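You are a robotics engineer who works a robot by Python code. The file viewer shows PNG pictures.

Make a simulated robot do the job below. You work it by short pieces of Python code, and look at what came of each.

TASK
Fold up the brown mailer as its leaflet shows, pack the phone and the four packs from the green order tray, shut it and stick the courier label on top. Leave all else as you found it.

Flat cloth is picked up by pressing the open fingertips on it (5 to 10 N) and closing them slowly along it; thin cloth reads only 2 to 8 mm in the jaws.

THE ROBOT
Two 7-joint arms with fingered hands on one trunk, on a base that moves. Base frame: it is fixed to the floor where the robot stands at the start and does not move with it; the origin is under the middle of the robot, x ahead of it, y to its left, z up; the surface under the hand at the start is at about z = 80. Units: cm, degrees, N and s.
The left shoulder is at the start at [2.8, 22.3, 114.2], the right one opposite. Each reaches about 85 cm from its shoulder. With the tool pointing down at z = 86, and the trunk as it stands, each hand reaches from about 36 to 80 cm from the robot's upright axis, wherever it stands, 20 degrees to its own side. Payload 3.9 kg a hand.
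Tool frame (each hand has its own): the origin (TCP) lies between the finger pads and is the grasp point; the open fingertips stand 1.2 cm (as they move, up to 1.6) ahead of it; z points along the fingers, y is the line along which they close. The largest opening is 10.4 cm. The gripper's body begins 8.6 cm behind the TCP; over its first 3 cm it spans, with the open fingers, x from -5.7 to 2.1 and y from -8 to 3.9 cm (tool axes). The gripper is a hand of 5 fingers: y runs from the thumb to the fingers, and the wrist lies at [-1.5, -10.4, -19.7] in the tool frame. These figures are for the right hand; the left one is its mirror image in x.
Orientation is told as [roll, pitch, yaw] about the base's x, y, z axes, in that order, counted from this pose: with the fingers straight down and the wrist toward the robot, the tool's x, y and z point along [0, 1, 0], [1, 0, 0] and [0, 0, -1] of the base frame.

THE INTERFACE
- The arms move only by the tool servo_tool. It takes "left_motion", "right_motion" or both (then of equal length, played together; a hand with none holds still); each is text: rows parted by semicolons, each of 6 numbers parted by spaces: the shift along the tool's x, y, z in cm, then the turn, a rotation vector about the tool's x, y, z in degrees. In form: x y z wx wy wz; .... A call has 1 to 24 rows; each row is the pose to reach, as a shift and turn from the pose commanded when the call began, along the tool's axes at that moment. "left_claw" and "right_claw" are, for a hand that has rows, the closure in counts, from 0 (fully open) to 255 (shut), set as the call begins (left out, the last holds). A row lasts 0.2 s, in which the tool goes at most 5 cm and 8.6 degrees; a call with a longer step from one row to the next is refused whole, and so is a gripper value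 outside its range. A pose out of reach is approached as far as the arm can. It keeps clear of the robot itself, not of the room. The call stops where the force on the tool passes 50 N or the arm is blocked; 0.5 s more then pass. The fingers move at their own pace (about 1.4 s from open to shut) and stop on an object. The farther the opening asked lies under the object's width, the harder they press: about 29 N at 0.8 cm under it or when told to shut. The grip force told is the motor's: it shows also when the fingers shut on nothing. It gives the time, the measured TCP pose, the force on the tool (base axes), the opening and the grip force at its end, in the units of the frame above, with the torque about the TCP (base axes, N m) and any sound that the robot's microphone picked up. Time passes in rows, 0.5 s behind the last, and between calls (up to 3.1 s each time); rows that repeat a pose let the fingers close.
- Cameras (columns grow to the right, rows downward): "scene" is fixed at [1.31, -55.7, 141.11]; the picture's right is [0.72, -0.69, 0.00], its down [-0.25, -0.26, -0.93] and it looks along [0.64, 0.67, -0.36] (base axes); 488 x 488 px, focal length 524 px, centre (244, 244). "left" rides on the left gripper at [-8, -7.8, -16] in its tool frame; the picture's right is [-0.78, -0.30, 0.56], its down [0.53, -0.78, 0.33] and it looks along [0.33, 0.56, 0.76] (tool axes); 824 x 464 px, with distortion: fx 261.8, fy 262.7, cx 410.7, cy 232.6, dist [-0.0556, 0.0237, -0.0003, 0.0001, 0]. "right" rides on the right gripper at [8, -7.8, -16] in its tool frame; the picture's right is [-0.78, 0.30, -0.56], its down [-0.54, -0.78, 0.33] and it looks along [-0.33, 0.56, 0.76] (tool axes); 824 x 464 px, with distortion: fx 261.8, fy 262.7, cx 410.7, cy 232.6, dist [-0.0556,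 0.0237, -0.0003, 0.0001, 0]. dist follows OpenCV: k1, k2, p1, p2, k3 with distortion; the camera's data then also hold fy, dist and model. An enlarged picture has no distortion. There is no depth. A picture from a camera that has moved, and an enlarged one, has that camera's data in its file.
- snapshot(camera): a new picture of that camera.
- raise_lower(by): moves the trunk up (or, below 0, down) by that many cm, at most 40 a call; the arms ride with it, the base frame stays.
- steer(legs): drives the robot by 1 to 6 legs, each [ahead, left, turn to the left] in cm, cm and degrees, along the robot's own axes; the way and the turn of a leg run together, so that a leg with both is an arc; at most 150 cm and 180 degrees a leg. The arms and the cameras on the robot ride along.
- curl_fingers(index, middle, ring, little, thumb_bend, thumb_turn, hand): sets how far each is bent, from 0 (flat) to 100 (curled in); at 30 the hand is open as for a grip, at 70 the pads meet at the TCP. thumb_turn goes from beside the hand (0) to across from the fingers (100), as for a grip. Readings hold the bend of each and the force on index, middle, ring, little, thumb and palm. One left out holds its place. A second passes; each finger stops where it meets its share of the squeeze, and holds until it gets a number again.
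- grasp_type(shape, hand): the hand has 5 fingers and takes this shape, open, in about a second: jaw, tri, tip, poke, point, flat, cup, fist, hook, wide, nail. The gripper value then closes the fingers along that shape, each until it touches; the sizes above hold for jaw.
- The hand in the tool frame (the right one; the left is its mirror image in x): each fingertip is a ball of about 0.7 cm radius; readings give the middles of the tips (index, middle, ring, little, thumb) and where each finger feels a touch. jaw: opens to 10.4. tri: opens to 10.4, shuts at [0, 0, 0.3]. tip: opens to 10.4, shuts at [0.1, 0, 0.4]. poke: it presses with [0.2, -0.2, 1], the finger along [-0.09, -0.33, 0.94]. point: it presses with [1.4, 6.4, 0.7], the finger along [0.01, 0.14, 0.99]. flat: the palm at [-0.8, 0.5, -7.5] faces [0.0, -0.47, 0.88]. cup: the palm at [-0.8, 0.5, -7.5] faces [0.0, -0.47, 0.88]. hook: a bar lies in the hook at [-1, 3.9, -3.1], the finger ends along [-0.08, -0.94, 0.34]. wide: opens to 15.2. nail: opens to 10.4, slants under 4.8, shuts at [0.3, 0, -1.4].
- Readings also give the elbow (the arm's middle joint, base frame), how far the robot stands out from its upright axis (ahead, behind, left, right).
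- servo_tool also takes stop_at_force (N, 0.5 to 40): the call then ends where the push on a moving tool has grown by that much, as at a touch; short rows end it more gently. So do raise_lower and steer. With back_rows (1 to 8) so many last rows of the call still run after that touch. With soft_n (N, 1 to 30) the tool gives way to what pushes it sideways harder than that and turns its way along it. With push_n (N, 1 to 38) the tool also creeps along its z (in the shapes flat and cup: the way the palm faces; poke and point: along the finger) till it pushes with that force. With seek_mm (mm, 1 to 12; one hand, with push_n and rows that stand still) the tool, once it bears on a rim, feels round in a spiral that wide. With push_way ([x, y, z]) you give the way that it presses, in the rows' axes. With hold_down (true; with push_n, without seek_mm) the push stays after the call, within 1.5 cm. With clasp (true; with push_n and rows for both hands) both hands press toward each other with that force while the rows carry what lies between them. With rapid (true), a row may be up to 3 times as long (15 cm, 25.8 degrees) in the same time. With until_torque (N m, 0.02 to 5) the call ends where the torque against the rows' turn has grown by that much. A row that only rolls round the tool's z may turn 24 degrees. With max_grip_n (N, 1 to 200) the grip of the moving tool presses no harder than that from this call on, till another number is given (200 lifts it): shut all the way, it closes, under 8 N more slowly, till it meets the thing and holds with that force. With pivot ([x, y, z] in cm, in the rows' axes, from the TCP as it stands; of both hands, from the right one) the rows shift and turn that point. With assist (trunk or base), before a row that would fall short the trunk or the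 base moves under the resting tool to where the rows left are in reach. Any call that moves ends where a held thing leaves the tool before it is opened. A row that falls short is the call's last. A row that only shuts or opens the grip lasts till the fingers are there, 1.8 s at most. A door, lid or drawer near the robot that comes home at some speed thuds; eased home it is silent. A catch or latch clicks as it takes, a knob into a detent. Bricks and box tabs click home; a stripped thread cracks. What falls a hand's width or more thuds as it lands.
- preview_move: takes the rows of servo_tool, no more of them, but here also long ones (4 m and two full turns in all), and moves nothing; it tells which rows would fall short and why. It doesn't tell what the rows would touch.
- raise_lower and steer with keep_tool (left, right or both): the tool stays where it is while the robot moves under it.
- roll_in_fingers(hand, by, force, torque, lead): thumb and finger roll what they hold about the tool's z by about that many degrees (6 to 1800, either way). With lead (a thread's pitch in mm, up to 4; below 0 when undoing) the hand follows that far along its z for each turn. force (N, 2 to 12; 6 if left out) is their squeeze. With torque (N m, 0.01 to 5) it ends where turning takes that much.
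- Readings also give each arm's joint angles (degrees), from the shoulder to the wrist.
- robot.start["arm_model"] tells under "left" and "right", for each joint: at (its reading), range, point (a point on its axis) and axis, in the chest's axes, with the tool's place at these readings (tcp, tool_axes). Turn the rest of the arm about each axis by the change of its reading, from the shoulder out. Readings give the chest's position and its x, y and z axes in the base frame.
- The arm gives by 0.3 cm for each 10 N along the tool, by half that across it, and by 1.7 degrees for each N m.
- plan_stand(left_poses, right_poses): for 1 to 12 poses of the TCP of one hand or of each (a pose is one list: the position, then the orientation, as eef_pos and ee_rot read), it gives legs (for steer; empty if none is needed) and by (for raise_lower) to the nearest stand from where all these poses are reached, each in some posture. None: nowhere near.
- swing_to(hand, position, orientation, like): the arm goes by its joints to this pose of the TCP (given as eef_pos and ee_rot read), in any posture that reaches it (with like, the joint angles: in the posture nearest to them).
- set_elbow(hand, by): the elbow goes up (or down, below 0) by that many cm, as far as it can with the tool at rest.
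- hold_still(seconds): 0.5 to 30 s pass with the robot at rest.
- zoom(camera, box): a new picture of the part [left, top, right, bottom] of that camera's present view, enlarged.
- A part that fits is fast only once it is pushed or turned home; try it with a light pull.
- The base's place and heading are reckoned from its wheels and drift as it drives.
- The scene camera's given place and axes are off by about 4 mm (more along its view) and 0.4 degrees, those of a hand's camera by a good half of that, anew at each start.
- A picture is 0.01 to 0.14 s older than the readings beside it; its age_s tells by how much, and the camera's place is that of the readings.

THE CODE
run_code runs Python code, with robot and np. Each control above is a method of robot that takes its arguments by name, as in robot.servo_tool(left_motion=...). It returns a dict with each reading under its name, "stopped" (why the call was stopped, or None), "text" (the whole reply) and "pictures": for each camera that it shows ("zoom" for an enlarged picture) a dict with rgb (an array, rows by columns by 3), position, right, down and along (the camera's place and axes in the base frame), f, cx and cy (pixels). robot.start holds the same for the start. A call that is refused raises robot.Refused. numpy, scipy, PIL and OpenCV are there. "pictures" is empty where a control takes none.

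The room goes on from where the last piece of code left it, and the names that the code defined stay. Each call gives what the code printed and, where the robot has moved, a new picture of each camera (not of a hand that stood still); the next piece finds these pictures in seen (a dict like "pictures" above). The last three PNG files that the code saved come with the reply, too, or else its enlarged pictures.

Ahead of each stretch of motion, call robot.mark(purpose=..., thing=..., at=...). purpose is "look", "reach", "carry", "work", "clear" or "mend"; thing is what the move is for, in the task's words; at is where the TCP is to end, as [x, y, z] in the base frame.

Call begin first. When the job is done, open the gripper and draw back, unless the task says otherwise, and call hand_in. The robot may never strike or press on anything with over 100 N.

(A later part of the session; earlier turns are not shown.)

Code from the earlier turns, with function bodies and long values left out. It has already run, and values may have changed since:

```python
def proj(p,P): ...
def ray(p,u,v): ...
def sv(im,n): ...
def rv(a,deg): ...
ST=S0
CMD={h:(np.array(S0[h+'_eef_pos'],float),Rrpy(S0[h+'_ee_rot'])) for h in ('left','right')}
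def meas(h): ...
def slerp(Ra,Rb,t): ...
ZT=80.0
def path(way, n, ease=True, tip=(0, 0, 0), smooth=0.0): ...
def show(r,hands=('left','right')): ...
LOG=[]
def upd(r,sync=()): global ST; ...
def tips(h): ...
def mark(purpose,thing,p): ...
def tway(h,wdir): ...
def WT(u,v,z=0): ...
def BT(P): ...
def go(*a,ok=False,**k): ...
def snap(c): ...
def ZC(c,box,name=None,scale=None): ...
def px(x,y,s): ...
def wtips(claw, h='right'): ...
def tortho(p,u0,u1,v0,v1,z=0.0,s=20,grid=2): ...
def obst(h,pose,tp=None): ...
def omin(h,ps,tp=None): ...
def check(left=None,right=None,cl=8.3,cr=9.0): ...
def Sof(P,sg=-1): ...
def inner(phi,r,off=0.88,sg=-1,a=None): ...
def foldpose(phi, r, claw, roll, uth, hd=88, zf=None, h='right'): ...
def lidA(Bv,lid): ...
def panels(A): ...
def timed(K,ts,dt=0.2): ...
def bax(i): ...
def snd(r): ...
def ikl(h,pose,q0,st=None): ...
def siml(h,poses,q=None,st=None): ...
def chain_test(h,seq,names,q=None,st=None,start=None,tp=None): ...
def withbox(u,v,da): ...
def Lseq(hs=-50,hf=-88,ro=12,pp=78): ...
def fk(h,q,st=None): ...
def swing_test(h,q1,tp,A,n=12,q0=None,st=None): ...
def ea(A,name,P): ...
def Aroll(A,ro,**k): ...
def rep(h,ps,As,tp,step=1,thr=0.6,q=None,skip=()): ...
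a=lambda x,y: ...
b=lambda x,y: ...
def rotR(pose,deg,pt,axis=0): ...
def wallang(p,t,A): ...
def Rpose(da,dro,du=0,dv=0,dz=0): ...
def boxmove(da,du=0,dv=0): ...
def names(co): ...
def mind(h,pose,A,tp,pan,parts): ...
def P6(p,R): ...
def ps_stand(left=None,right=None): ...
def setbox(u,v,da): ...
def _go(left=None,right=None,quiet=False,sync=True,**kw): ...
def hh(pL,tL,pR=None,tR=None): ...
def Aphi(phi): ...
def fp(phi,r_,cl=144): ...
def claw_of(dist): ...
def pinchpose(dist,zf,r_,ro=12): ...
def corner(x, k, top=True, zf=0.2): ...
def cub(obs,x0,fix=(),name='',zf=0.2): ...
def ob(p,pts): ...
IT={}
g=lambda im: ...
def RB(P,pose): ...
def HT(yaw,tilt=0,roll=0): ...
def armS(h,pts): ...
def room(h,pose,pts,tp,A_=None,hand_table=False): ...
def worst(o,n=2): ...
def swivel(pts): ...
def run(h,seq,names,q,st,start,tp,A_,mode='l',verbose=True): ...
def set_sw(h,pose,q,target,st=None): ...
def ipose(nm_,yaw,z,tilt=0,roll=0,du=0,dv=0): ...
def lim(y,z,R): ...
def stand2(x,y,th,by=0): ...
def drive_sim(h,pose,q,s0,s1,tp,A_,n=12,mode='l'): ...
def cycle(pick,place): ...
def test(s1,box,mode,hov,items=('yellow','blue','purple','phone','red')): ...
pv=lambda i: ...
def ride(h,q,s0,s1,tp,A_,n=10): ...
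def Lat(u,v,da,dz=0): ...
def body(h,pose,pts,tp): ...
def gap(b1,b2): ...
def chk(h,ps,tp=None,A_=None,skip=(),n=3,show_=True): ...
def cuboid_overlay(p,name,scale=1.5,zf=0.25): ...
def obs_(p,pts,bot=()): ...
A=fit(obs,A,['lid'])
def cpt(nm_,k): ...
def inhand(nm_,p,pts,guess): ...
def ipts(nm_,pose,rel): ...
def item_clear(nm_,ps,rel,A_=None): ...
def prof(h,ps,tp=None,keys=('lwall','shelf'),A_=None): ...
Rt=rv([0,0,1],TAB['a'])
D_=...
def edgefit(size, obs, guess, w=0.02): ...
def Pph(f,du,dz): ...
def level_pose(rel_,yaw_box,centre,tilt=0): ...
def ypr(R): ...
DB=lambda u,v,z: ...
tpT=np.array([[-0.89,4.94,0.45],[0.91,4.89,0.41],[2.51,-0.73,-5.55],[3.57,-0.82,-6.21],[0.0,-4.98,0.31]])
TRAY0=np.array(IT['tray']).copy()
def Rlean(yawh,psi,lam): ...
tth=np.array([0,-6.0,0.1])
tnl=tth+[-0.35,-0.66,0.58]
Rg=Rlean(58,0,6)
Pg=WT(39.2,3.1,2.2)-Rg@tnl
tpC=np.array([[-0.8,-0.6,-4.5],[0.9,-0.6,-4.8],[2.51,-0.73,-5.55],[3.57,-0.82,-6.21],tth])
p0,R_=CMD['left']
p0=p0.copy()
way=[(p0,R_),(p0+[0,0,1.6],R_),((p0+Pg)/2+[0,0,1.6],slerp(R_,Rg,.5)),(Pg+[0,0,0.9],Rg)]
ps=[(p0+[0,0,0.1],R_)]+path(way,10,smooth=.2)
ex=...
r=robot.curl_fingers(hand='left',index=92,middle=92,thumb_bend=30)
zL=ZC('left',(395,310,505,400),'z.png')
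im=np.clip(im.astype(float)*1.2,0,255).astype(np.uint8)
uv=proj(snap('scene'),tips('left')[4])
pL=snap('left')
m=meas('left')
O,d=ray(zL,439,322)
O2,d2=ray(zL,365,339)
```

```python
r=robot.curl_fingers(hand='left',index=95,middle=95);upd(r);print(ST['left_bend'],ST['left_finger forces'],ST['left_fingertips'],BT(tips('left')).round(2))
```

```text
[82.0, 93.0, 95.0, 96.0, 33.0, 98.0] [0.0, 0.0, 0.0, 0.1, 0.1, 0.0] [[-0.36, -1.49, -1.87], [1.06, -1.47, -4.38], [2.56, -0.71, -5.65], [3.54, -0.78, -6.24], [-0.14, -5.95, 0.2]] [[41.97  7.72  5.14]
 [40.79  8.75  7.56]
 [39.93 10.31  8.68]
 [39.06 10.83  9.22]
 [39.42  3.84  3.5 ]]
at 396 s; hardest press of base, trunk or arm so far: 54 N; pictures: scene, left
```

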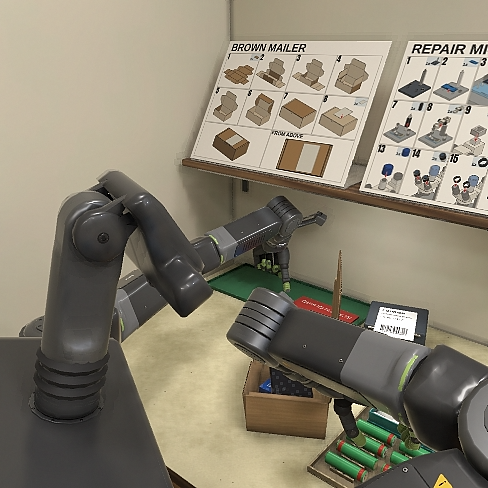

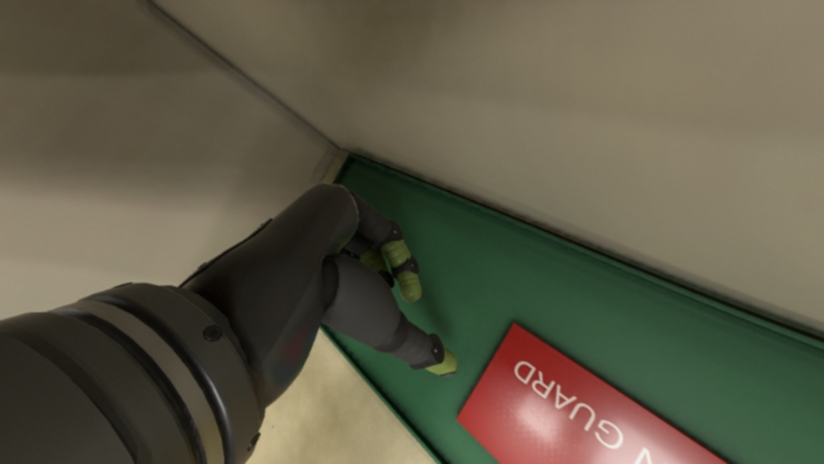

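```python
tth=np.array(ST['left_fingertips'][4]);tnl=tth+[-0.2,-0.8,0.55]
p0,R_=CMD['left'];Pg=WT(39.2,2.75,0)-R_@tnl
r=go(left=[(Pg+[0,0,z],R_) for z in (2.0,1.2,0.75,0.5,0.35,0.2,0.05)],stop_at_force=2);print(BT(tips('left'))[4].round(2),BT(meas('left')[0]+meas('left')[1]@tnl))
if r['stopped']:
    p0,R_=CMD['left']
    ps=[(p0+D_(0,-d,0.03),R_) for d in (0.5,1.2,2.0,2.8,3.5,4.1,4.5,4.8,5.1,5.4)]
    ok,c=chk('left',ps,None,A,n=3)
    if ok:
        mark('work','red pack (screen guard)',ps[-2][0])
        r=go(left=ps,stop_at_force=2.5);print(BT(tips('left'))[4].round(2),BT(meas('left')[0]+meas('left')[1]@tnl))
zL=ZC('left',(395,310,505,400),'z.png')
pS=snap('scene');uv=proj(pS,tips('left')[4]);zS=ZC('scene',(uv[0]-25,uv[1]-30,uv[0]+95,uv[1]+50),'zs.png')
```

```text
[left resynced; off by [-0.16 -0.11  0.35]]
t 398.6 stopped=stopped in row 7 (left hand): the force on the tool changed by as much as was asked; the commanded pose now lies on the row's line, as far along as the tool got
 L box[-6.62 41.28  0.53] rot[-3.0, 5.7, 63.3] F[0.7, -0.9, 1.2] T[-0.07, 0.03, 0.03] open 5.33 grip 0.7 ff[0.1, 0.0, 0.0, 0.0, 1.3, 0.1]
    q[ 98  49 -70  36  46 -83  71] elbow[55.63, 20.46, 98.56]
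 extra {'left_touch': [None, None, None, None, [0.81, -5.63, 0.85]], "left joints allow a turn about the tool's z of": [80.0, -10.0], 'hardest press of base, trunk or arm so far': '54 N', 'stops so far': 1, 'stopped in row 7 (left hand)': "the force on the tool changed by as much as was asked; the commanded pose now lies on the row's line, as far along as the tool got"}
[38.76  4.22  0.99] [39.05203939  2.63949502  0.47284564]
  chk left l [ 98  45 -70  38  45 -86  77] e0.0 sw 74 el [57 18 98] bwall/cam 3.3 shelf/wrist 4.7 SL/fore 10.2
  chk left m [ 98  45 -70  38  45 -86  77] e0.0 sw 74 el [57 18 98] bwall/cam 3.3 shelf/wrist 4.7 SL/fore 10.2
  [left resynced; off by [-0.55  5.16  0.24]]
t 399.5 stopped=stopped in row 2 (left hand): the force on the tool changed by as much as was asked; the commanded pose now lies on the row's line, as far along as the tool got
 L box[-6.48 41.11  0.8 ] rot[-3.0, 5.8, 63.2] F[-0.6, -1.6, 4.1] T[-0.19, 0.13, 0.01] open 5.03 grip 2.2 ff[0.1, 0.1, 0.0, 0.1, 3.8, 0.0]
    q[ 98  49 -70  36  46 -83  71] elbow[55.74, 20.0, 98.6]
 extra {'left_touch': [None, None, None, None, [0.88, -5.02, 1.0]], "left joints allow a turn about the tool's z of": [80.0, -10.0], 'hardest press of base, trunk or arm so far': '54 N', 'stops so far': 1, 'stopped in row 2 (left hand)': "the force on the tool changed by as much as was asked; the commanded pose now lies on the row's line, as far along as the tool got"}
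[38.98  4.61  1.  ] [38.96175311  2.4315339   0.75469519]
at 399 s; hardest press of base, trunk or arm so far: 54 N; pictures: scene, left, z.png, zs.png
```

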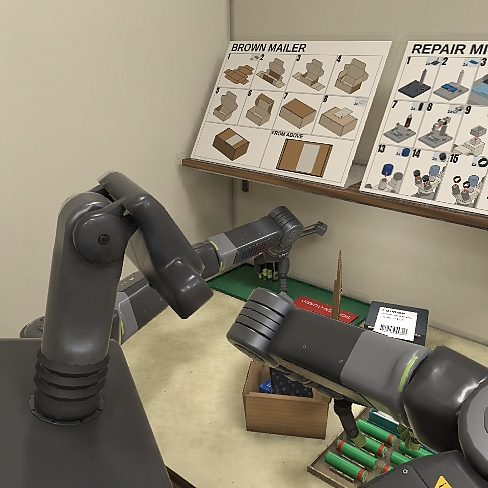

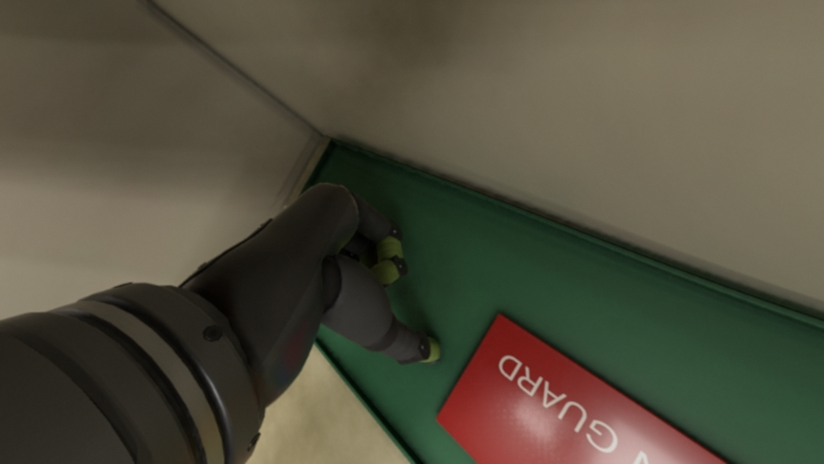

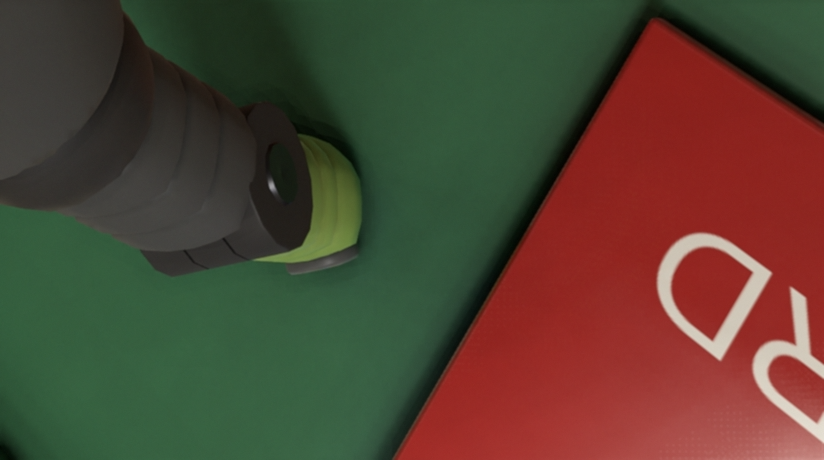

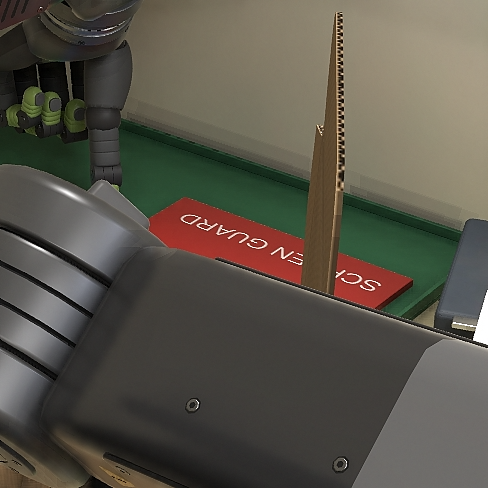

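```python
for x in LOG[-4:]: print(x['t'],x['left_shape'],x['left_bend'],x['left_fingertips'][4],x['left_fingertips'][0],x['left_finger forces'],x['left_grip_force'])
```

```text
395.0 fingers [72.0, 75.0, 95.0, 96.0, 33.0, 97.0] [-0.14, -5.95, 0.2] [-0.64, 0.2, 0.19] [0.1, 0.0, 0.0, 0.0, 0.0, 0.1] 0.1
396.4 fingers [82.0, 93.0, 95.0, 96.0, 33.0, 98.0] [-0.14, -5.95, 0.2] [-0.36, -1.49, -1.87] [0.0, 0.0, 0.0, 0.1, 0.1, 0.0] 0.1
398.6 fingers [95.0, 95.0, 95.0, 96.0, 18.0, 100.0] [0.71, -5.62, 0.06] [-0.5, -1.19, -4.8] [0.1, 0.0, 0.0, 0.0, 1.3, 0.1] 0.7
399.5 fingers [95.0, 95.0, 95.0, 96.0, 34.0, 100.0] [0.78, -4.93, 0.26] [-0.5, -1.19, -4.8] [0.1, 0.1, 0.0, 0.1, 3.8, 0.0] 2.2
at 399 s; hardest press of base, trunk or arm so far: 54 N; pictures: none, as the robot has not moved
```

```python
m=meas('left');CMD['left']=(np.r_[m[0][:2],ZT+0.56],CMD['left'][1])
tth=np.array(ST['left_fingertips'][4]);tnl=tth+[-0.35,-0.7,0.55]
p0,R_=CMD['left'];Pn=BT(p0+R_@tnl);print(Pn)
du=39.2-Pn[0]
p1=p0+D_(du,-0.3,0.34)
r=go(left=[(p0+[0,0,0.34],R_),(p1+D_(0,-0.6,0),R_)]);print(ST['left_fingertips'][4],BT(tips('left'))[4].round(2))
zL=ZC('left',(395,310,505,400),'z.png')
```

```text
[38.8983376   3.77375512  0.30180872]
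  [left off [-0.16  0.44  0.01] 0.1 deg]
t 400.2 stopped=None
 L box[-6.01 41.03  0.91] rot[-2.9, 5.7, 63.2] F[-1.6, 1.0, 3.6] T[-0.16, 0.16, -0.11] open 4.85 grip 2.7 ff[0.0, 0.0, 0.0, 0.1, 4.2, 0.0]
    q[ 98  48 -70  35  46 -83  71] elbow[56.23, 19.74, 98.73]
 extra {'left_touch': [None, None, None, None, [0.98, -4.91, 1.1]], "left joints allow a turn about the tool's z of": [80.0, -10.0], 'hardest press of base, trunk or arm so far': '54 N', 'stops so far': 1}
[1.13, -4.54, 0.3] [39.06  4.67  1.01]
at 400 s; hardest press of base, trunk or arm so far: 54 N; pictures: scene, left, z.png
```

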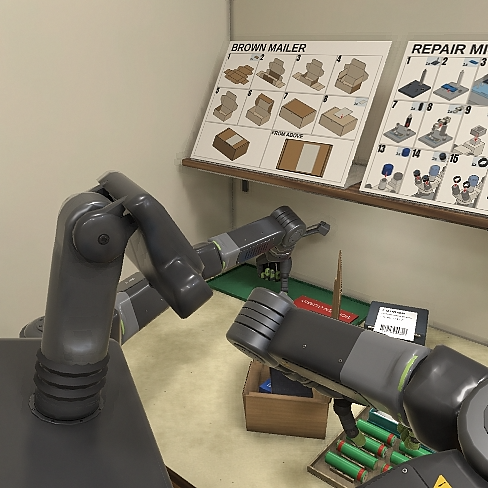

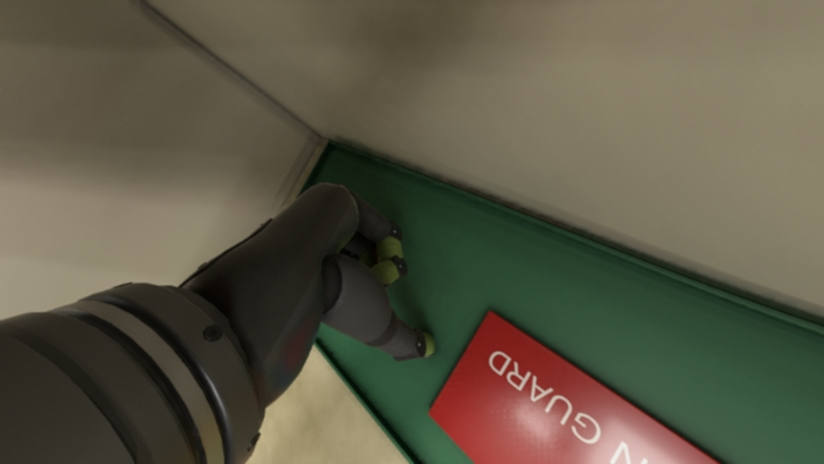

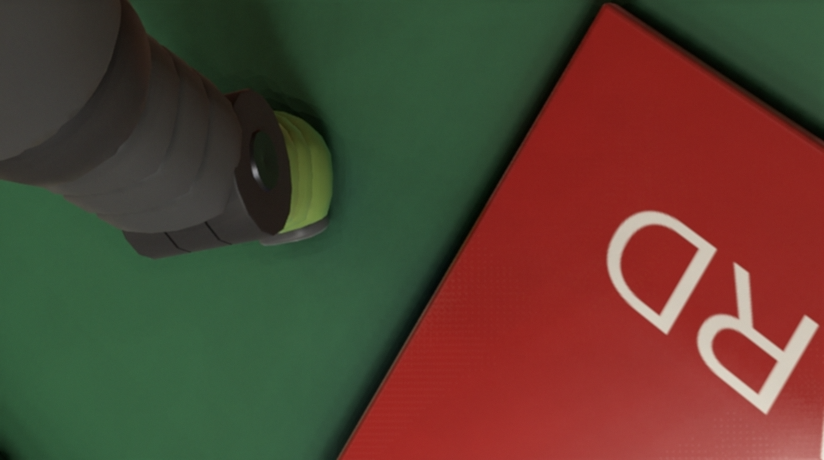

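```python
p0,R_=CMD['left']
r=go(left=[(p0+[0,0,0.4],R_),(p0+[0,0,0.6],R_)]);print(ST['left_bend'],ST['left_fingertips'][4],BT(tips('left'))[4].round(2))
zL=ZC('left',(385,300,495,390),'z.png')
pS=snap('scene');uv=proj(pS,tips('left')[4]);zS=ZC('scene',(uv[0]-20,uv[1]-28,uv[0]+25,uv[1]+17),'zs.png')
```

```text
[left off [0.05 0.16 0.  ] 0.3 deg]
t 401.0 stopped=None
 L box[-5.66 41.03  1.5 ] rot[-3.1, 5.5, 63.2] F[0.1, 0.4, -0.3] T[-0.02, -0.01, -0.03] open 4.75 grip 0.0 ff[0.0, 0.0, 0.0, 0.0, 0.0, 0.0]
    q[ 99  48 -70  35  45 -84  71] elbow[56.12, 19.73, 99.14]
 extra {"left joints allow a turn about the tool's z of": [80.0, -10.0], 'hardest press of base, trunk or arm so far': '54 N', 'stops so far': 1}
[95.0, 95.0, 95.0, 96.0, 35.0, 100.0] [0.69, -4.27, 0.39] [39.76  4.36  1.48]
at 401 s; hardest press of base, trunk or arm so far: 54 N; pictures: scene, left, z.png, zs.png
```

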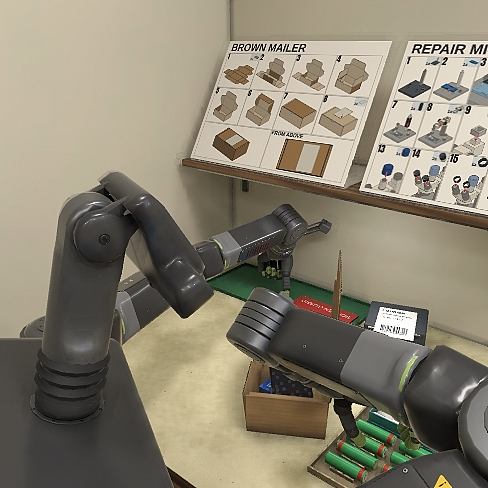

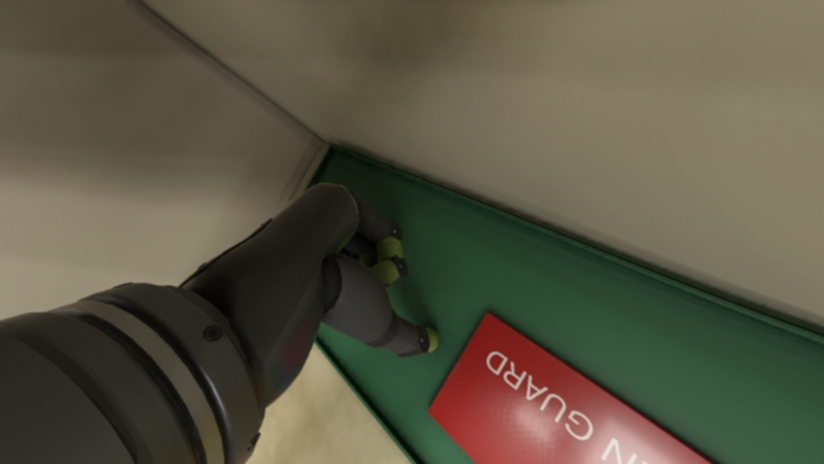

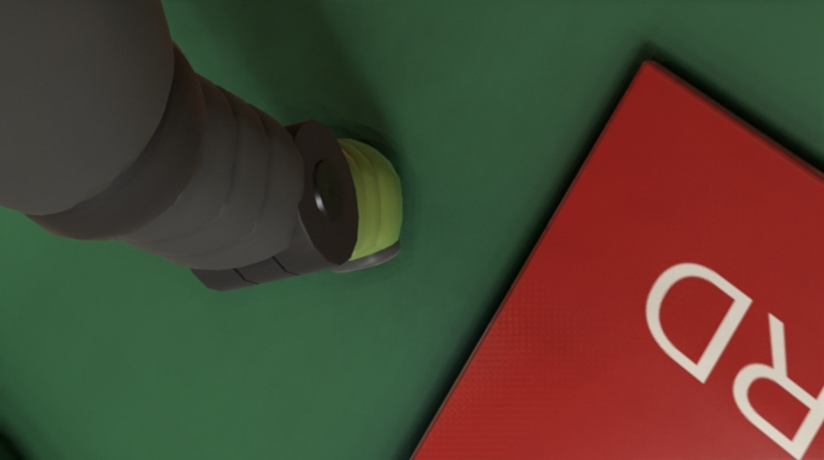

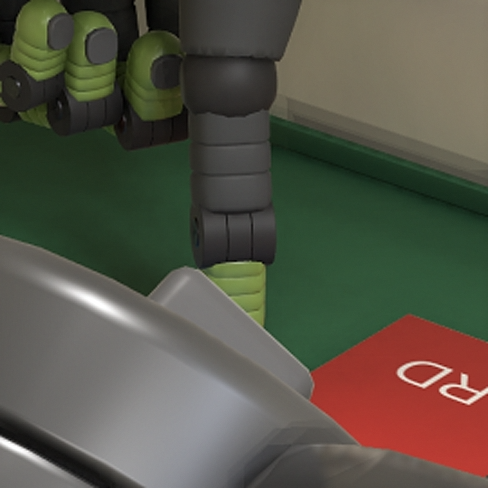

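```python
tth=np.array([0.7,-4.3,0.36]);tnl=tth+[-0.35,-0.62,0.62]
p0,R_=CMD['left'];R2=Rlean(62,0,11);Pg=WT(39.15,3.0,0)-R2@tnl;zn=BT(p0+R_@tth)[2];dzc=BT(Pg+R2@tth)[2];print(zn,dzc)
ps=[((p0+Pg+[0,0,1.45-dzc])/2,slerp(R_,R2,.5))]+[(Pg+[0,0,z-dzc],R2) for z in (1.4,1.2,1.1,1.0,0.92,0.84,0.76,0.68)]
ok,c=chk('left',ps,None,A,n=3)
if ok:
    r=go(left=ps,stop_at_force=1.6);print(ST['left_fingertips'][4],BT(tips('left'))[4].round(2))
zL=ZC('left',(385,300,495,390),'z.png')
```

```text
1.540428241233883 0.4728019719375993
  chk left l [ 97  49 -67  37  48 -85  76] e0.0 sw 72 el [56 21 98] bwall/cam 3.1 shelf/wrist 3.7 table/ring 11.0
  chk left m [ 97  49 -67  37  48 -85  76] e0.0 sw 72 el [56 21 98] bwall/cam 3.1 shelf/wrist 3.7 table/ring 11.0
  [left resynced; off by [0.09 0.19 0.26]]
t 402.8 stopped=stopped in row 7 (left hand): the force on the tool changed by as much as was asked; the commanded pose now lies on the row's line, as far along as the tool got
 L box[-5.88 40.32  0.63] rot[-5.2, 9.6, 66.7] F[1.0, 1.9, 0.6] T[-0.07, 0.04, 0.02] open 4.76 grip 0.3 ff[0.1, 0.1, 0.1, 0.0, 1.0, 0.0]
    q[ 98  49 -67  37  48 -85  75] elbow[55.89, 20.38, 98.42]
 extra {'left_touch': [None, None, None, None, [0.7, -4.2, 1.07]], "left joints allow a turn about the tool's z of": [90.0, -10.0], 'hardest press of base, trunk or arm so far': '54 N', 'stops so far': 1, 'stopped in row 7 (left hand)': "the force on the tool changed by as much as was asked; the commanded pose now lies on the row's line, as far along as the tool got"}
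[0.69, -4.27, 0.39] [39.26  4.01  0.9 ]
at 403 s; hardest press of base, trunk or arm so far: 54 N; pictures: scene, left, z.png
```

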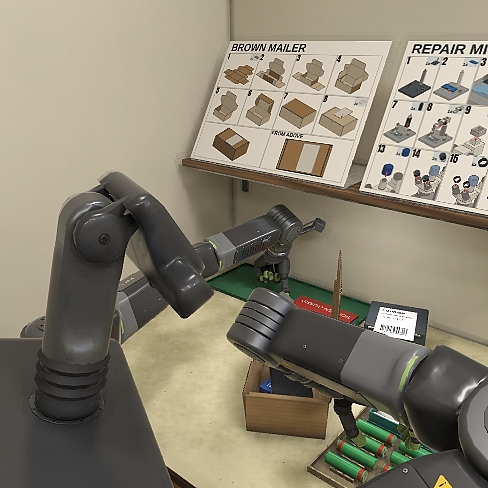

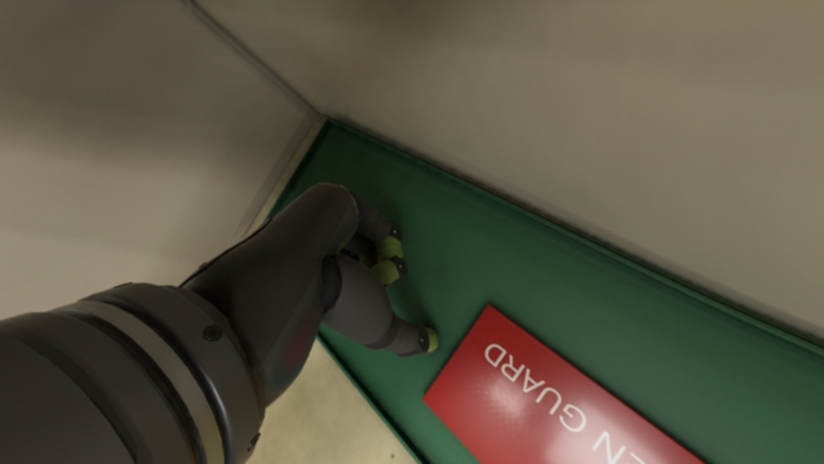

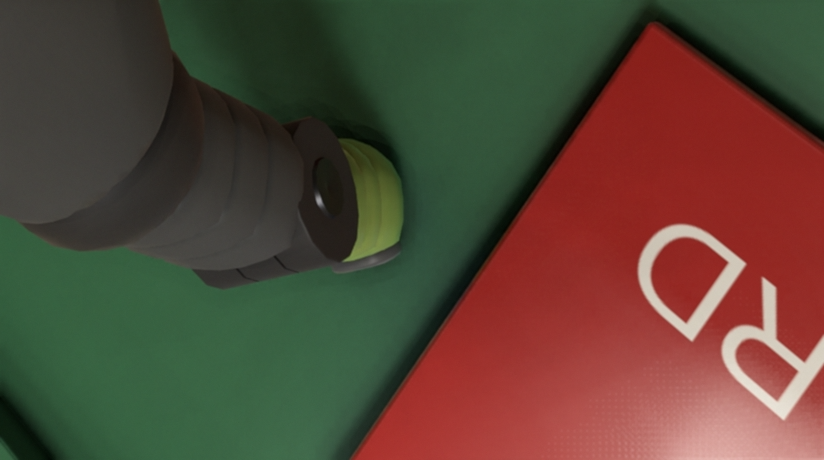

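```python
p0,R_=CMD['left']
ps=[(p0+D_(0,0,0.14),R_)]+[(p0+D_(0,-d,0.14),R_) for d in (0.5,1.1,1.8,2.5,3.2,3.9,4.5,5.0,5.4,5.7,6.0,6.3)]
ok,c=chk('left',ps,None,A,n=3)
if ok:
    r=go(left=ps,stop_at_force=2.5);print(ST['left_fingertips'][4],BT(tips('left'))[4].round(2))
zL=ZC('left',(385,300,495,390),'z.png');pL=snap('left')
im=tortho(pL,30,50,-20,6,z=0.63,s=30,grid=1);im=np.clip(im.astype(float)*1.2,0,255).astype(np.uint8);sv(im,'o.png')
zS=ZC('scene',(285,270,395,345),'zs.png')
```

```text
chk left l [ 98  44 -68  38  47 -88  81] e0.0 sw 71 el [57 18 98] bwall/cam 3.1 shelf/wrist 4.1 SL/fore 10.0
  chk left m [ 98  44 -68  38  47 -88  81] e0.0 sw 71 el [57 18 98] bwall/cam 3.1 shelf/wrist 4.1 SL/fore 10.0
  [left resynced; off by [0.04 1.17 0.12]]
t 406.1 stopped=stopped in row 12 (left hand): the force on the tool changed by as much as was asked; the commanded pose now lies on the row's line, as far along as the tool got
 L box[-1.4  37.8   0.89] rot[-5.2, 9.5, 66.7] F[-0.3, 1.2, 0.5] T[0.0, 0.02, -0.03] open 4.69 grip 1.2 ff[0.0, 0.0, 0.0, 0.0, 1.8, 0.0]
    q[ 98  45 -67  39  46 -88  80] elbow[56.56, 18.45, 98.38]
 extra {'left_touch': [None, None, None, None, [0.73, -4.69, 0.8]], "left joints allow a turn about the tool's z of": [100.0, -10.0], 'hardest press of base, trunk or arm so far': '54 N', 'stops so far': 1, 'stopped in row 12 (left hand)': "the force on the tool changed by as much as was asked; the commanded pose now lies on the row's line, as far along as the tool got"}
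[0.91, -4.16, 0.43] [39.27 -0.93  1.07]
at 406 s; hardest press of base, trunk or arm so far: 54 N; pictures: scene, left, z.png, o.png, zs.png
```

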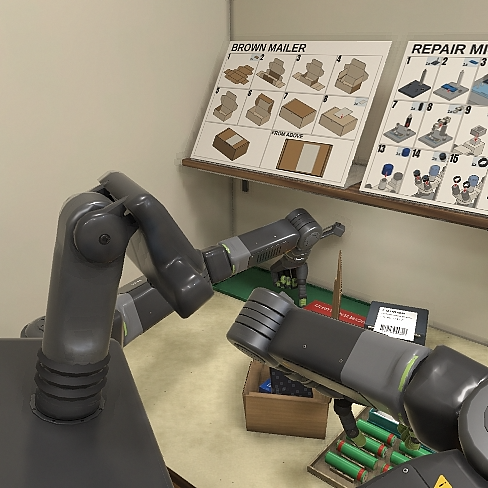

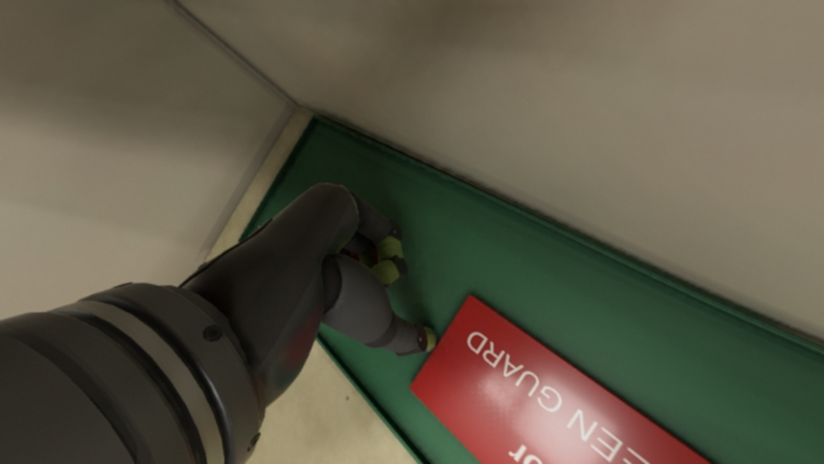

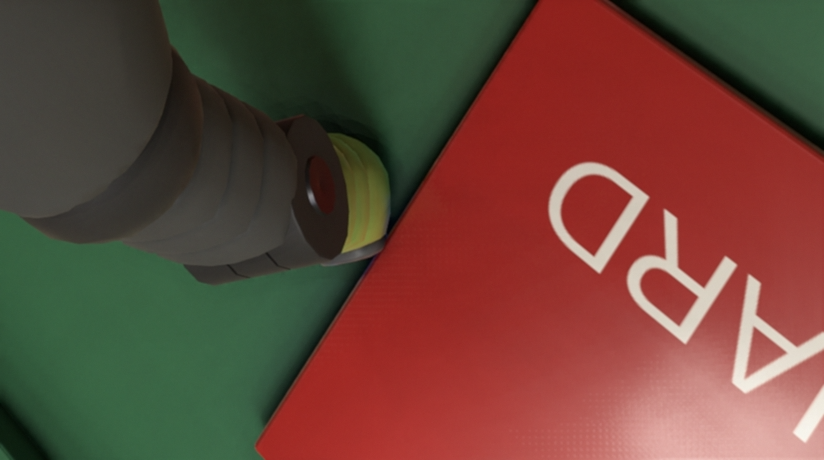

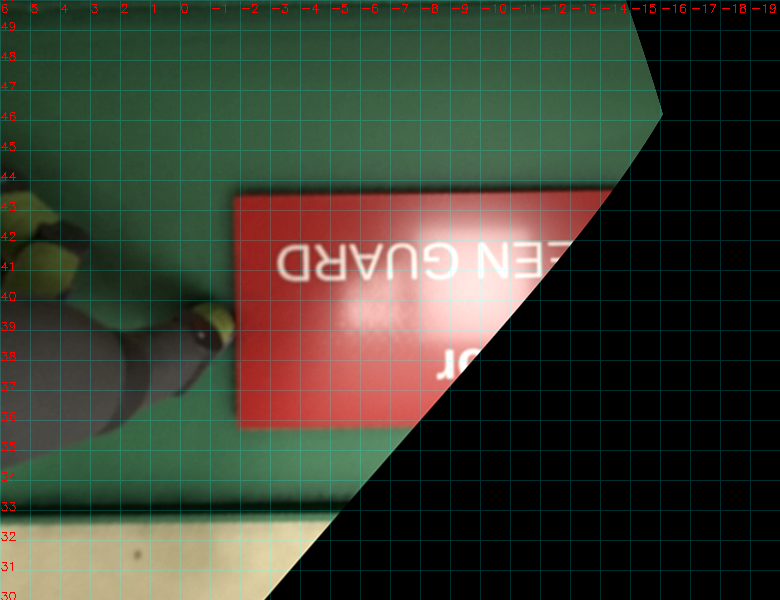

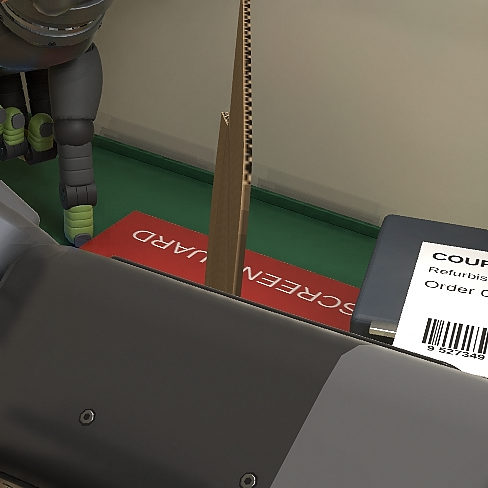

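```python
IT['tray'][1]=TRAY0[1]-3.3;IT['red']=np.array([39.75,-9.8,0.7,7.75,15.95,0.63])
tth=np.array([0.9,-4.17,0.4]);tnl=tth+[-0.3,-0.6,0.55]
p0,R_=CMD['left'];Pn=p0+R_@tnl
ps=[]
for z,lam in ((-0.08,11),(-0.08,11),(0.15,11),(0.5,11.5),(1.0,12.3),(1.5,13),(2.0,13.7),(2.4,14)):
    R=Rlean(62,0,lam);ps.append((Pn+D_(0,-0.05-max(z,0)**2/32,z)-R@tnl,R))
ok,c=chk('left',ps,None,A,n=3)
if ok and c>0.5:
    mark('work','red pack (screen guard)',ps[-1][0])
    r=go(left=ps,push_n=2,push_way=tway('left',D_(0,-1,0)));print(ST['left_fingertips'][4],BT(tips('left'))[4].round(2))
zL=ZC('left',(385,300,495,390),'z.png');zS=ZC('scene',(285,270,365,335),'zs.png')
```

```text
chk left l [100  45 -65  36  47 -89  78] e0.0 sw 68 el [57 18 99] shelf/wrist 1.6 bwall/cam 2.9 SL/fore 10.3
  chk left m [100  45 -65  36  47 -89  78] e0.0 sw 68 el [57 18 99] shelf/wrist 1.6 bwall/cam 2.9 SL/fore 10.3
  [left resynced; off by [-0.05  0.   -0.08]]
t 408.1 stopped=None
 L box[-1.25 37.64  2.98] rot[-6.6, 12.0, 66.4] F[-0.4, 1.4, 0.0] T[-0.01, -0.02, 0.0] open 4.70 grip 0.5 ff[0.0, 0.1, 0.1, 0.0, 1.3, 0.0]
    q[ 99  45 -65  38  47 -90  78] elbow[56.95, 18.52, 99.28]
 extra {'left_touch': [None, None, None, None, [0.6, -4.67, 1.2]], "left joints allow a turn about the tool's z of": [100.0, -10.0], 'hardest press of base, trunk or arm so far': '54 N', 'stops so far': 1}
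[0.91, -4.16, 0.43] [39.2  -1.13  3.32]
at 408 s; hardest press of base, trunk or arm so far: 54 N; pictures: scene, left, z.png, zs.png
```

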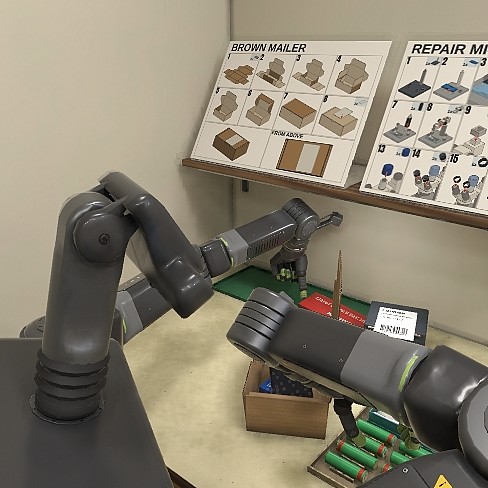

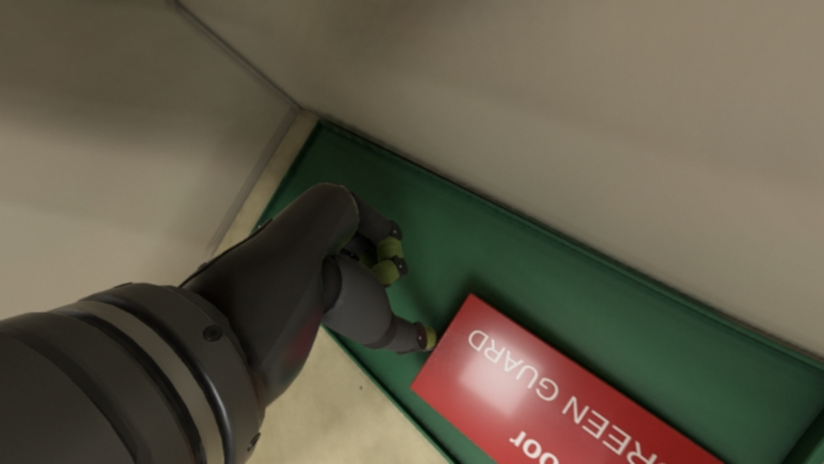

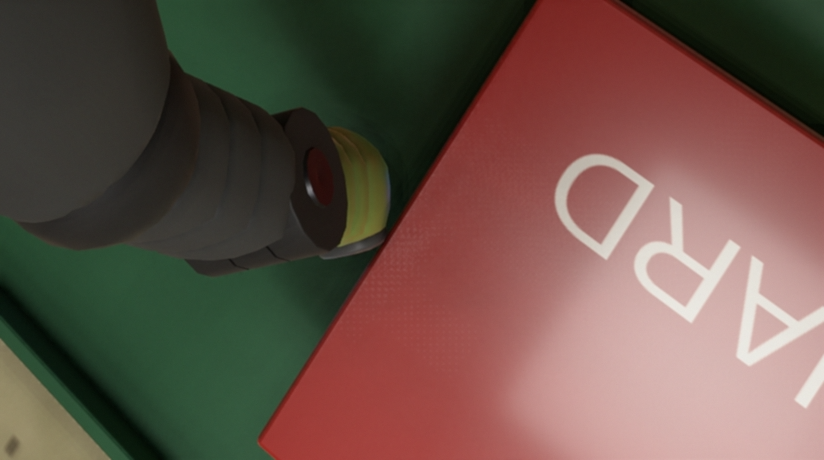

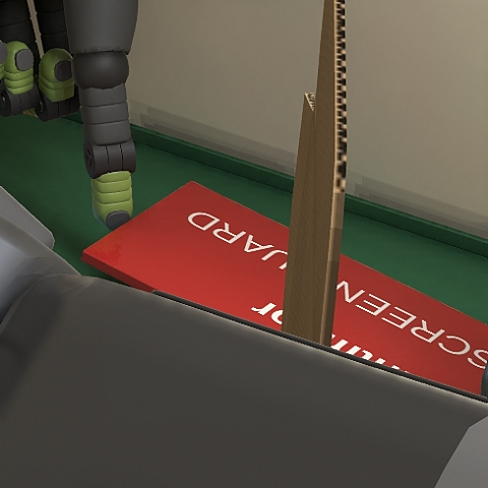

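```python
p0,R_=CMD['left'];Pn=p0+R_@tnl;Nn=WT(35.95,-17.85,0);print(BT(Pn))
def swing(psi,dz=0,back=0):
    Q=rv([0,0,1],psi);rad=(Pn-Nn)*[1,1,0];rad=rad/np.linalg.norm(rad)
    P=Nn+Q@(Pn-Nn+rad*back)+[0,0,dz];R=Rlean(62+psi*0.66,psi*0.66,14);return (P-R@tnl,R)
fs=[0.5*t+0.5*(3*t*t-2*t**3) for t in np.arange(1,14)/13]
ps=[swing(27*f,0.1*f,-0.06) for f in fs]
ok,c=chk('left',ps,None,A,n=3);print(BT(ps[-1][0]+ps[-1][1]@tnl))
if ok and c>0.5:
    mark('work','red pack (screen guard)',ps[-1][0])
    r=go(left=ps,push_n=2,push_way=tway('left',D_(0.05,-1,0)));print(ST['left_fingertips'][4],BT(tips('left'))[4].round(2))
zL=ZC('left',(385,300,495,390),'z.png');zS=ZC('scene',(270,270,365,335),'zs.png')
```

```text
[39.19004751 -1.92020846  2.98120154]
  chk left l [  98   61  -73   71   58 -105  112] e0.0 sw 78 el [53 26 99] shelf/wrist 1.6 bwall/cam 3.3 dL/wrist 9.5
  chk left m [  91   59  -62   71   52 -108  110] e0.0 sw 72 el [53 26 97] shelf/wrist 1.6 bwall/cam 3.3 dL/wrist 9.5
[31.62096691 -2.24331797  3.08120154]
  [left resynced; off by [-0.03 -0.53 -0.05]]
t 411.2 stopped=None
 L box[-5.74 29.81  3.  ] rot[-6.9, 12.2, 84.1] F[-1.3, 4.5, 1.4] T[-0.02, 0.04, -0.09] open 4.51 grip 1.9 ff[0.1, 0.1, 0.0, 0.0, 4.6, 0.0]
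    q[  90   59  -60   72   51 -109  110] elbow[52.75, 25.21, 96.81]
 extra {'left_touch': [None, None, None, None, [0.73, -4.07, 1.17]], "left joints allow a turn about the tool's z of": [170.0, -50.0], 'hardest press of base, trunk or arm so far': '54 N', 'stops so far': 1}
[0.99, -3.53, 0.36] [31.34 -1.37  3.28]
at 411 s; hardest press of base, trunk or arm so far: 54 N; pictures: scene, left, z.png, zs.png
```

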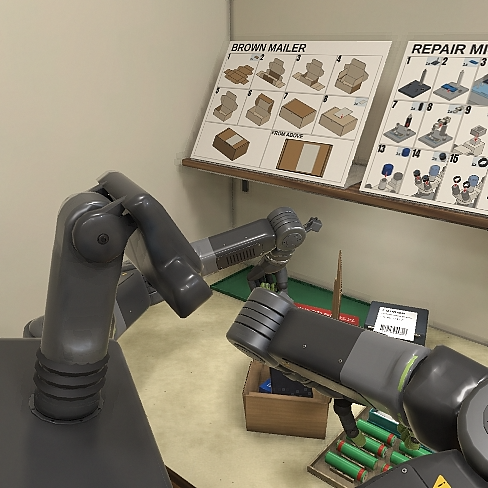

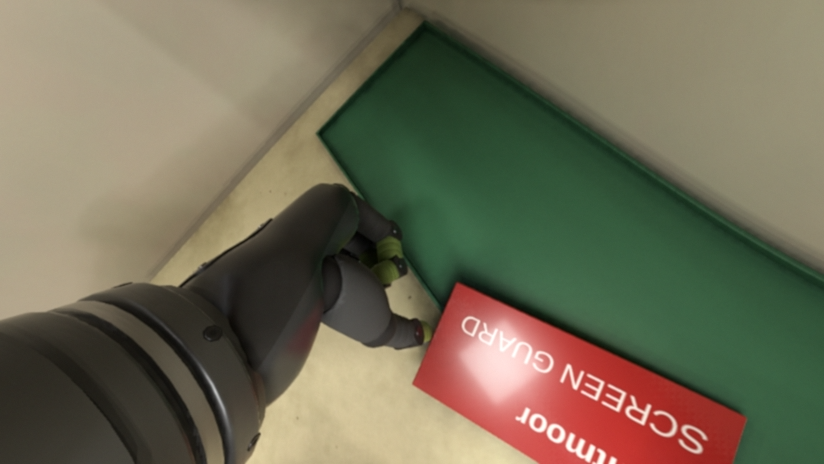

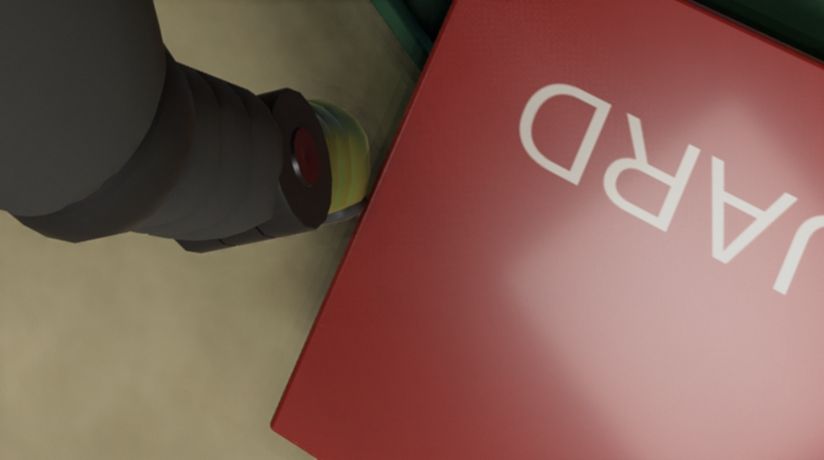

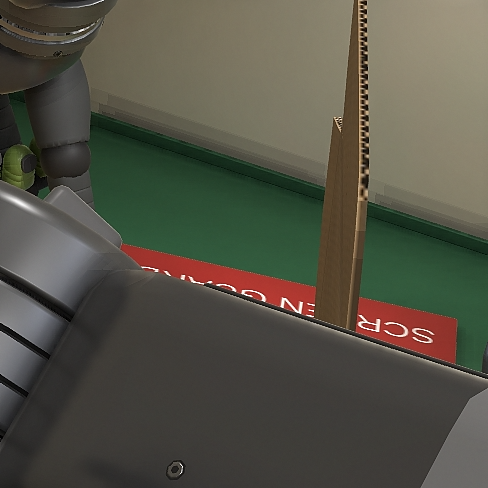

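```python
p0,R_=CMD['left'];rad=((p0+R_@tnl)-Nn)*[1,1,0];rad/=np.linalg.norm(rad)
ps=[(p0+rad*bk+[0,0,dz],R_) for dz,bk in ((-0.3,0.15),(-0.7,0.35),(-1.1,0.48),(-1.5,0.55),(-1.8,0.62),(-1.95,0.85),(-1.9,1.5),(-1.4,2.2))]
ok,c=chk('left',ps,None,A,n=3)
if ok and c>0.5:
    r=go(left=ps,ok=True);print(ST['left_fingertips'][4],BT(tips('left'))[4].round(2))
pL=snap('left')
im=tortho(pL,24,52,-20,28,z=0.95,s=20,grid=2);im=np.clip(im.astype(float)*1.1,0,255).astype(np.uint8);sv(im,'o.png')
zL=ZC('left',(400,250,824,464),'z.png');zS=ZC('scene',(270,270,385,345),'zs.png')
```

```text
chk left l [  98   64  -76   74   59 -102  113] e0.0 sw 81 el [51 28 99] shelf/wrist 2.1 dL/wrist 8.7 lwall/elbow 9.4
  chk left m [  88   62  -60   74   52 -107  110] e0.0 sw 72 el [52 27 96] shelf/wrist 2.1 dL/wrist 8.7 table/elbow 8.9
  [left off [ 0.11 -0.3   0.01] 0.4 deg]
t 413.2 stopped=None
 L box[-7.56 30.28  1.61] rot[-6.9, 12.4, 84.4] F[0.2, -0.1, -0.1] T[-0.01, -0.03, 0.03] open 4.75 grip 0.0 ff[0.0, 0.0, 0.1, 0.0, 0.0, 0.1]
    q[  87   62  -59   74   52 -107  110] elbow[51.43, 26.96, 96.28]
 extra {"left joints allow a turn about the tool's z of": [170.0, -50.0], 'hardest press of base, trunk or arm so far': '54 N', 'stops so far': 1}
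[0.73, -4.28, 0.42] [30.94 -0.35  2.04]
at 413 s; hardest press of base, trunk or arm so far: 54 N; pictures: scene, left, o.png, z.png, zs.png
```

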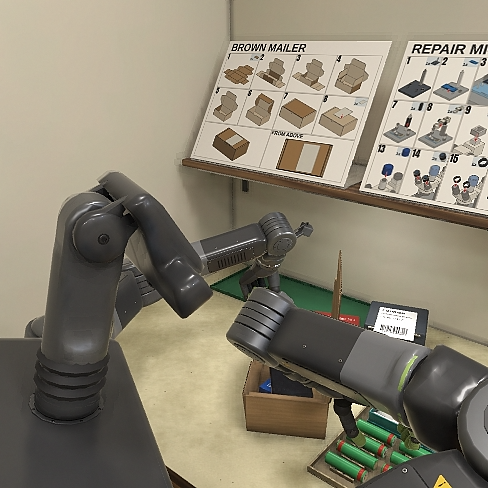

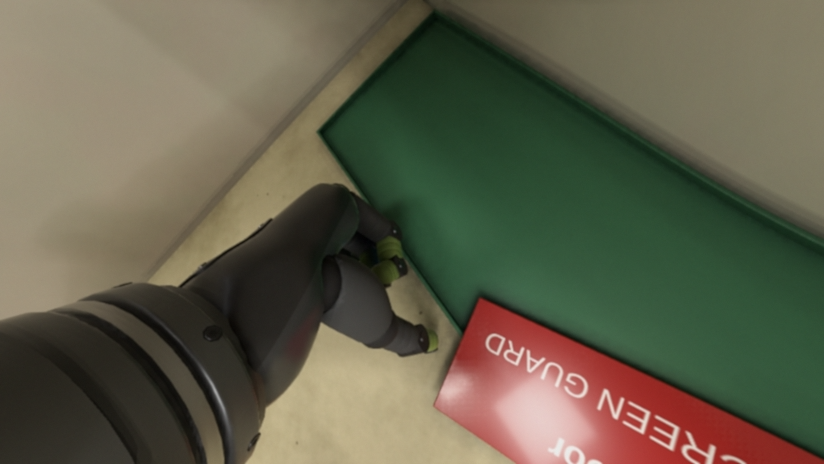

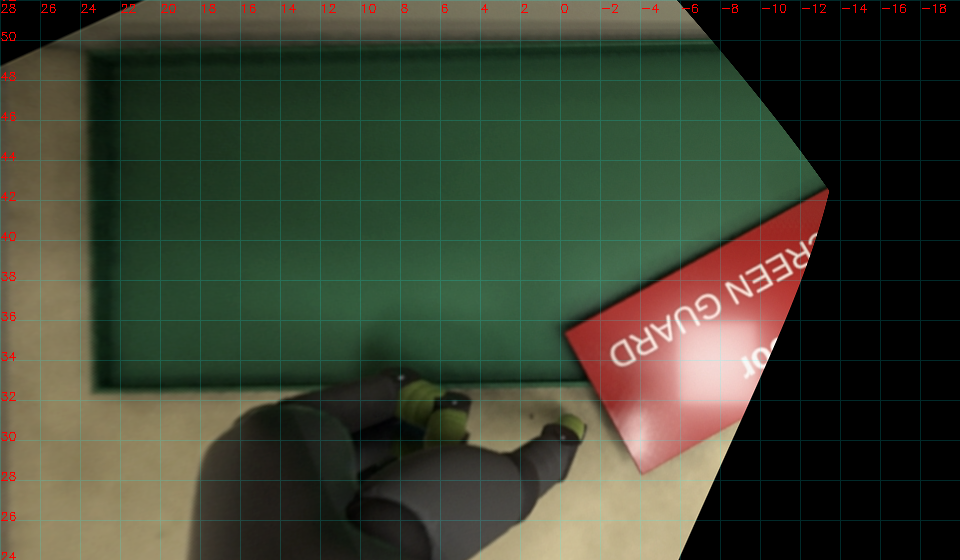

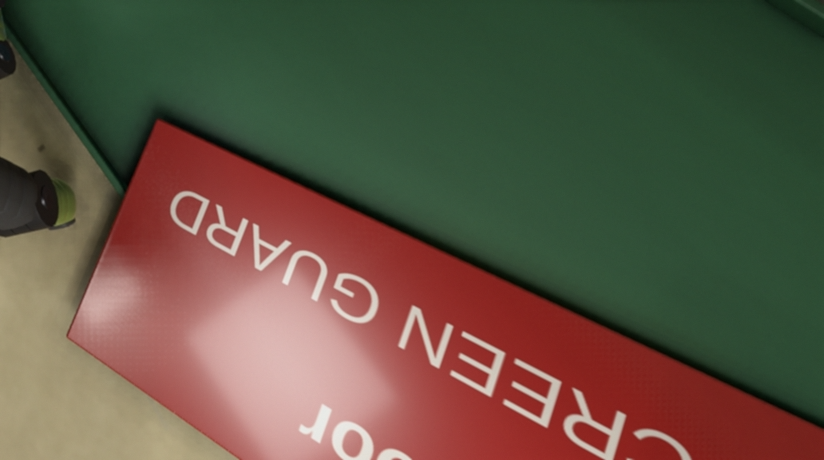

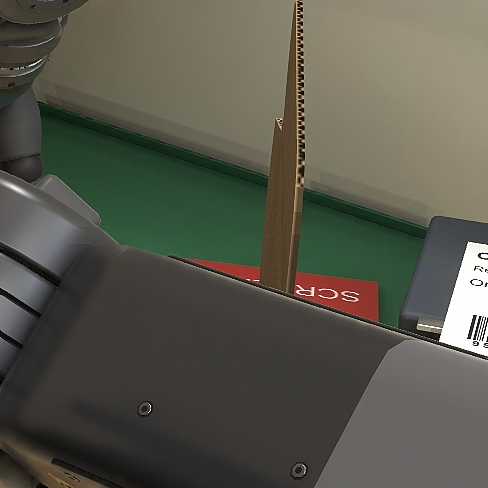

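```python
IT['red']=np.array([35.8,-9.05,28.5,7.75,15.95,1.1])
p0,R_=CMD['left'];Rg=HT(28.5,-1.0,0.6);Pg=WT(34.1,-6.0,0)
way=[(p0,R_),(p0+D_(0.3,0,1.9),slerp(R_,Rg,.12)),((p0+Pg+[0,0,2])/2+D_(0.6,0,1.8),slerp(R_,Rg,.55)),(Pg+[0,0,3.3],Rg)]
ps=path(way,12,smooth=.2)
ok,c=chk('left',ps+[(Pg+[0,0,1.4],Rg)],tpT,A,n=4)
if ok and c>0.8:
    mark('reach','red pack (screen guard)',Pg+[0,0,1.45])
    r=go(left=ps,left_claw=30);print(ST['left_shape'],ST['left_fingertips'],BT(tips('left')).round(2))
    zL=ZC('left',(330,130,660,420),'z.png');pL=snap('left')
    im=tortho(pL,24,46,-20,4,z=1.1,s=32,grid=1);im=np.clip(im.astype(float)*1.1,0,255).astype(np.uint8);sv(im,'o.png')
```

```text
chk left l [ 95  58 -75  82  49 -89  76] e0.0 sw 81 el [53 25 98] dL/cam 1.6 shelf/wrist 1.8 lid/wrist 4.3 tuck/wrist 4.5
  chk left m [ 90  57 -67  82  45 -92  73] e0.0 sw 76 el [53 25 96] dL/cam 1.6 shelf/wrist 1.8 lid/wrist 4.3 tuck/wrist 4.5
  [left off [ 0.11 -0.31 -0.09] 0.3 deg]
t 416.1 stopped=None
 L box[ 1.97 26.63  3.21] rot[0.6, 1.2, 34.0] F[-0.9, -0.6, 0.0] T[0.01, -0.01, 0.01] open 9.09 grip 0.0 ff[0.0, 0.0, 0.0, 0.0, 0.0, 0.0]
    q[ 92  56 -66  82  46 -94  72] elbow[53.35, 24.11, 96.98]
 extra {"left joints allow a turn about the tool's z of": [120.0, -70.0], 'hardest press of base, trunk or arm so far': '54 N', 'stops so far': 1}
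tri [[-0.95, 5.31, 0.4], [0.93, 5.33, 0.44], [2.56, -0.71, -5.65], [3.54, -0.78, -6.24], [-0.03, -5.45, 0.29]] [[39.29 -4.6   2.69]
 [38.4  -2.94  2.67]
 [32.46 -4.41  8.9 ]
 [31.95 -3.58  9.5 ]
 [29.42 -8.97  3.03]]
at 416 s; hardest press of base, trunk or arm so far: 54 N; pictures: scene, left, z.png, o.png
```

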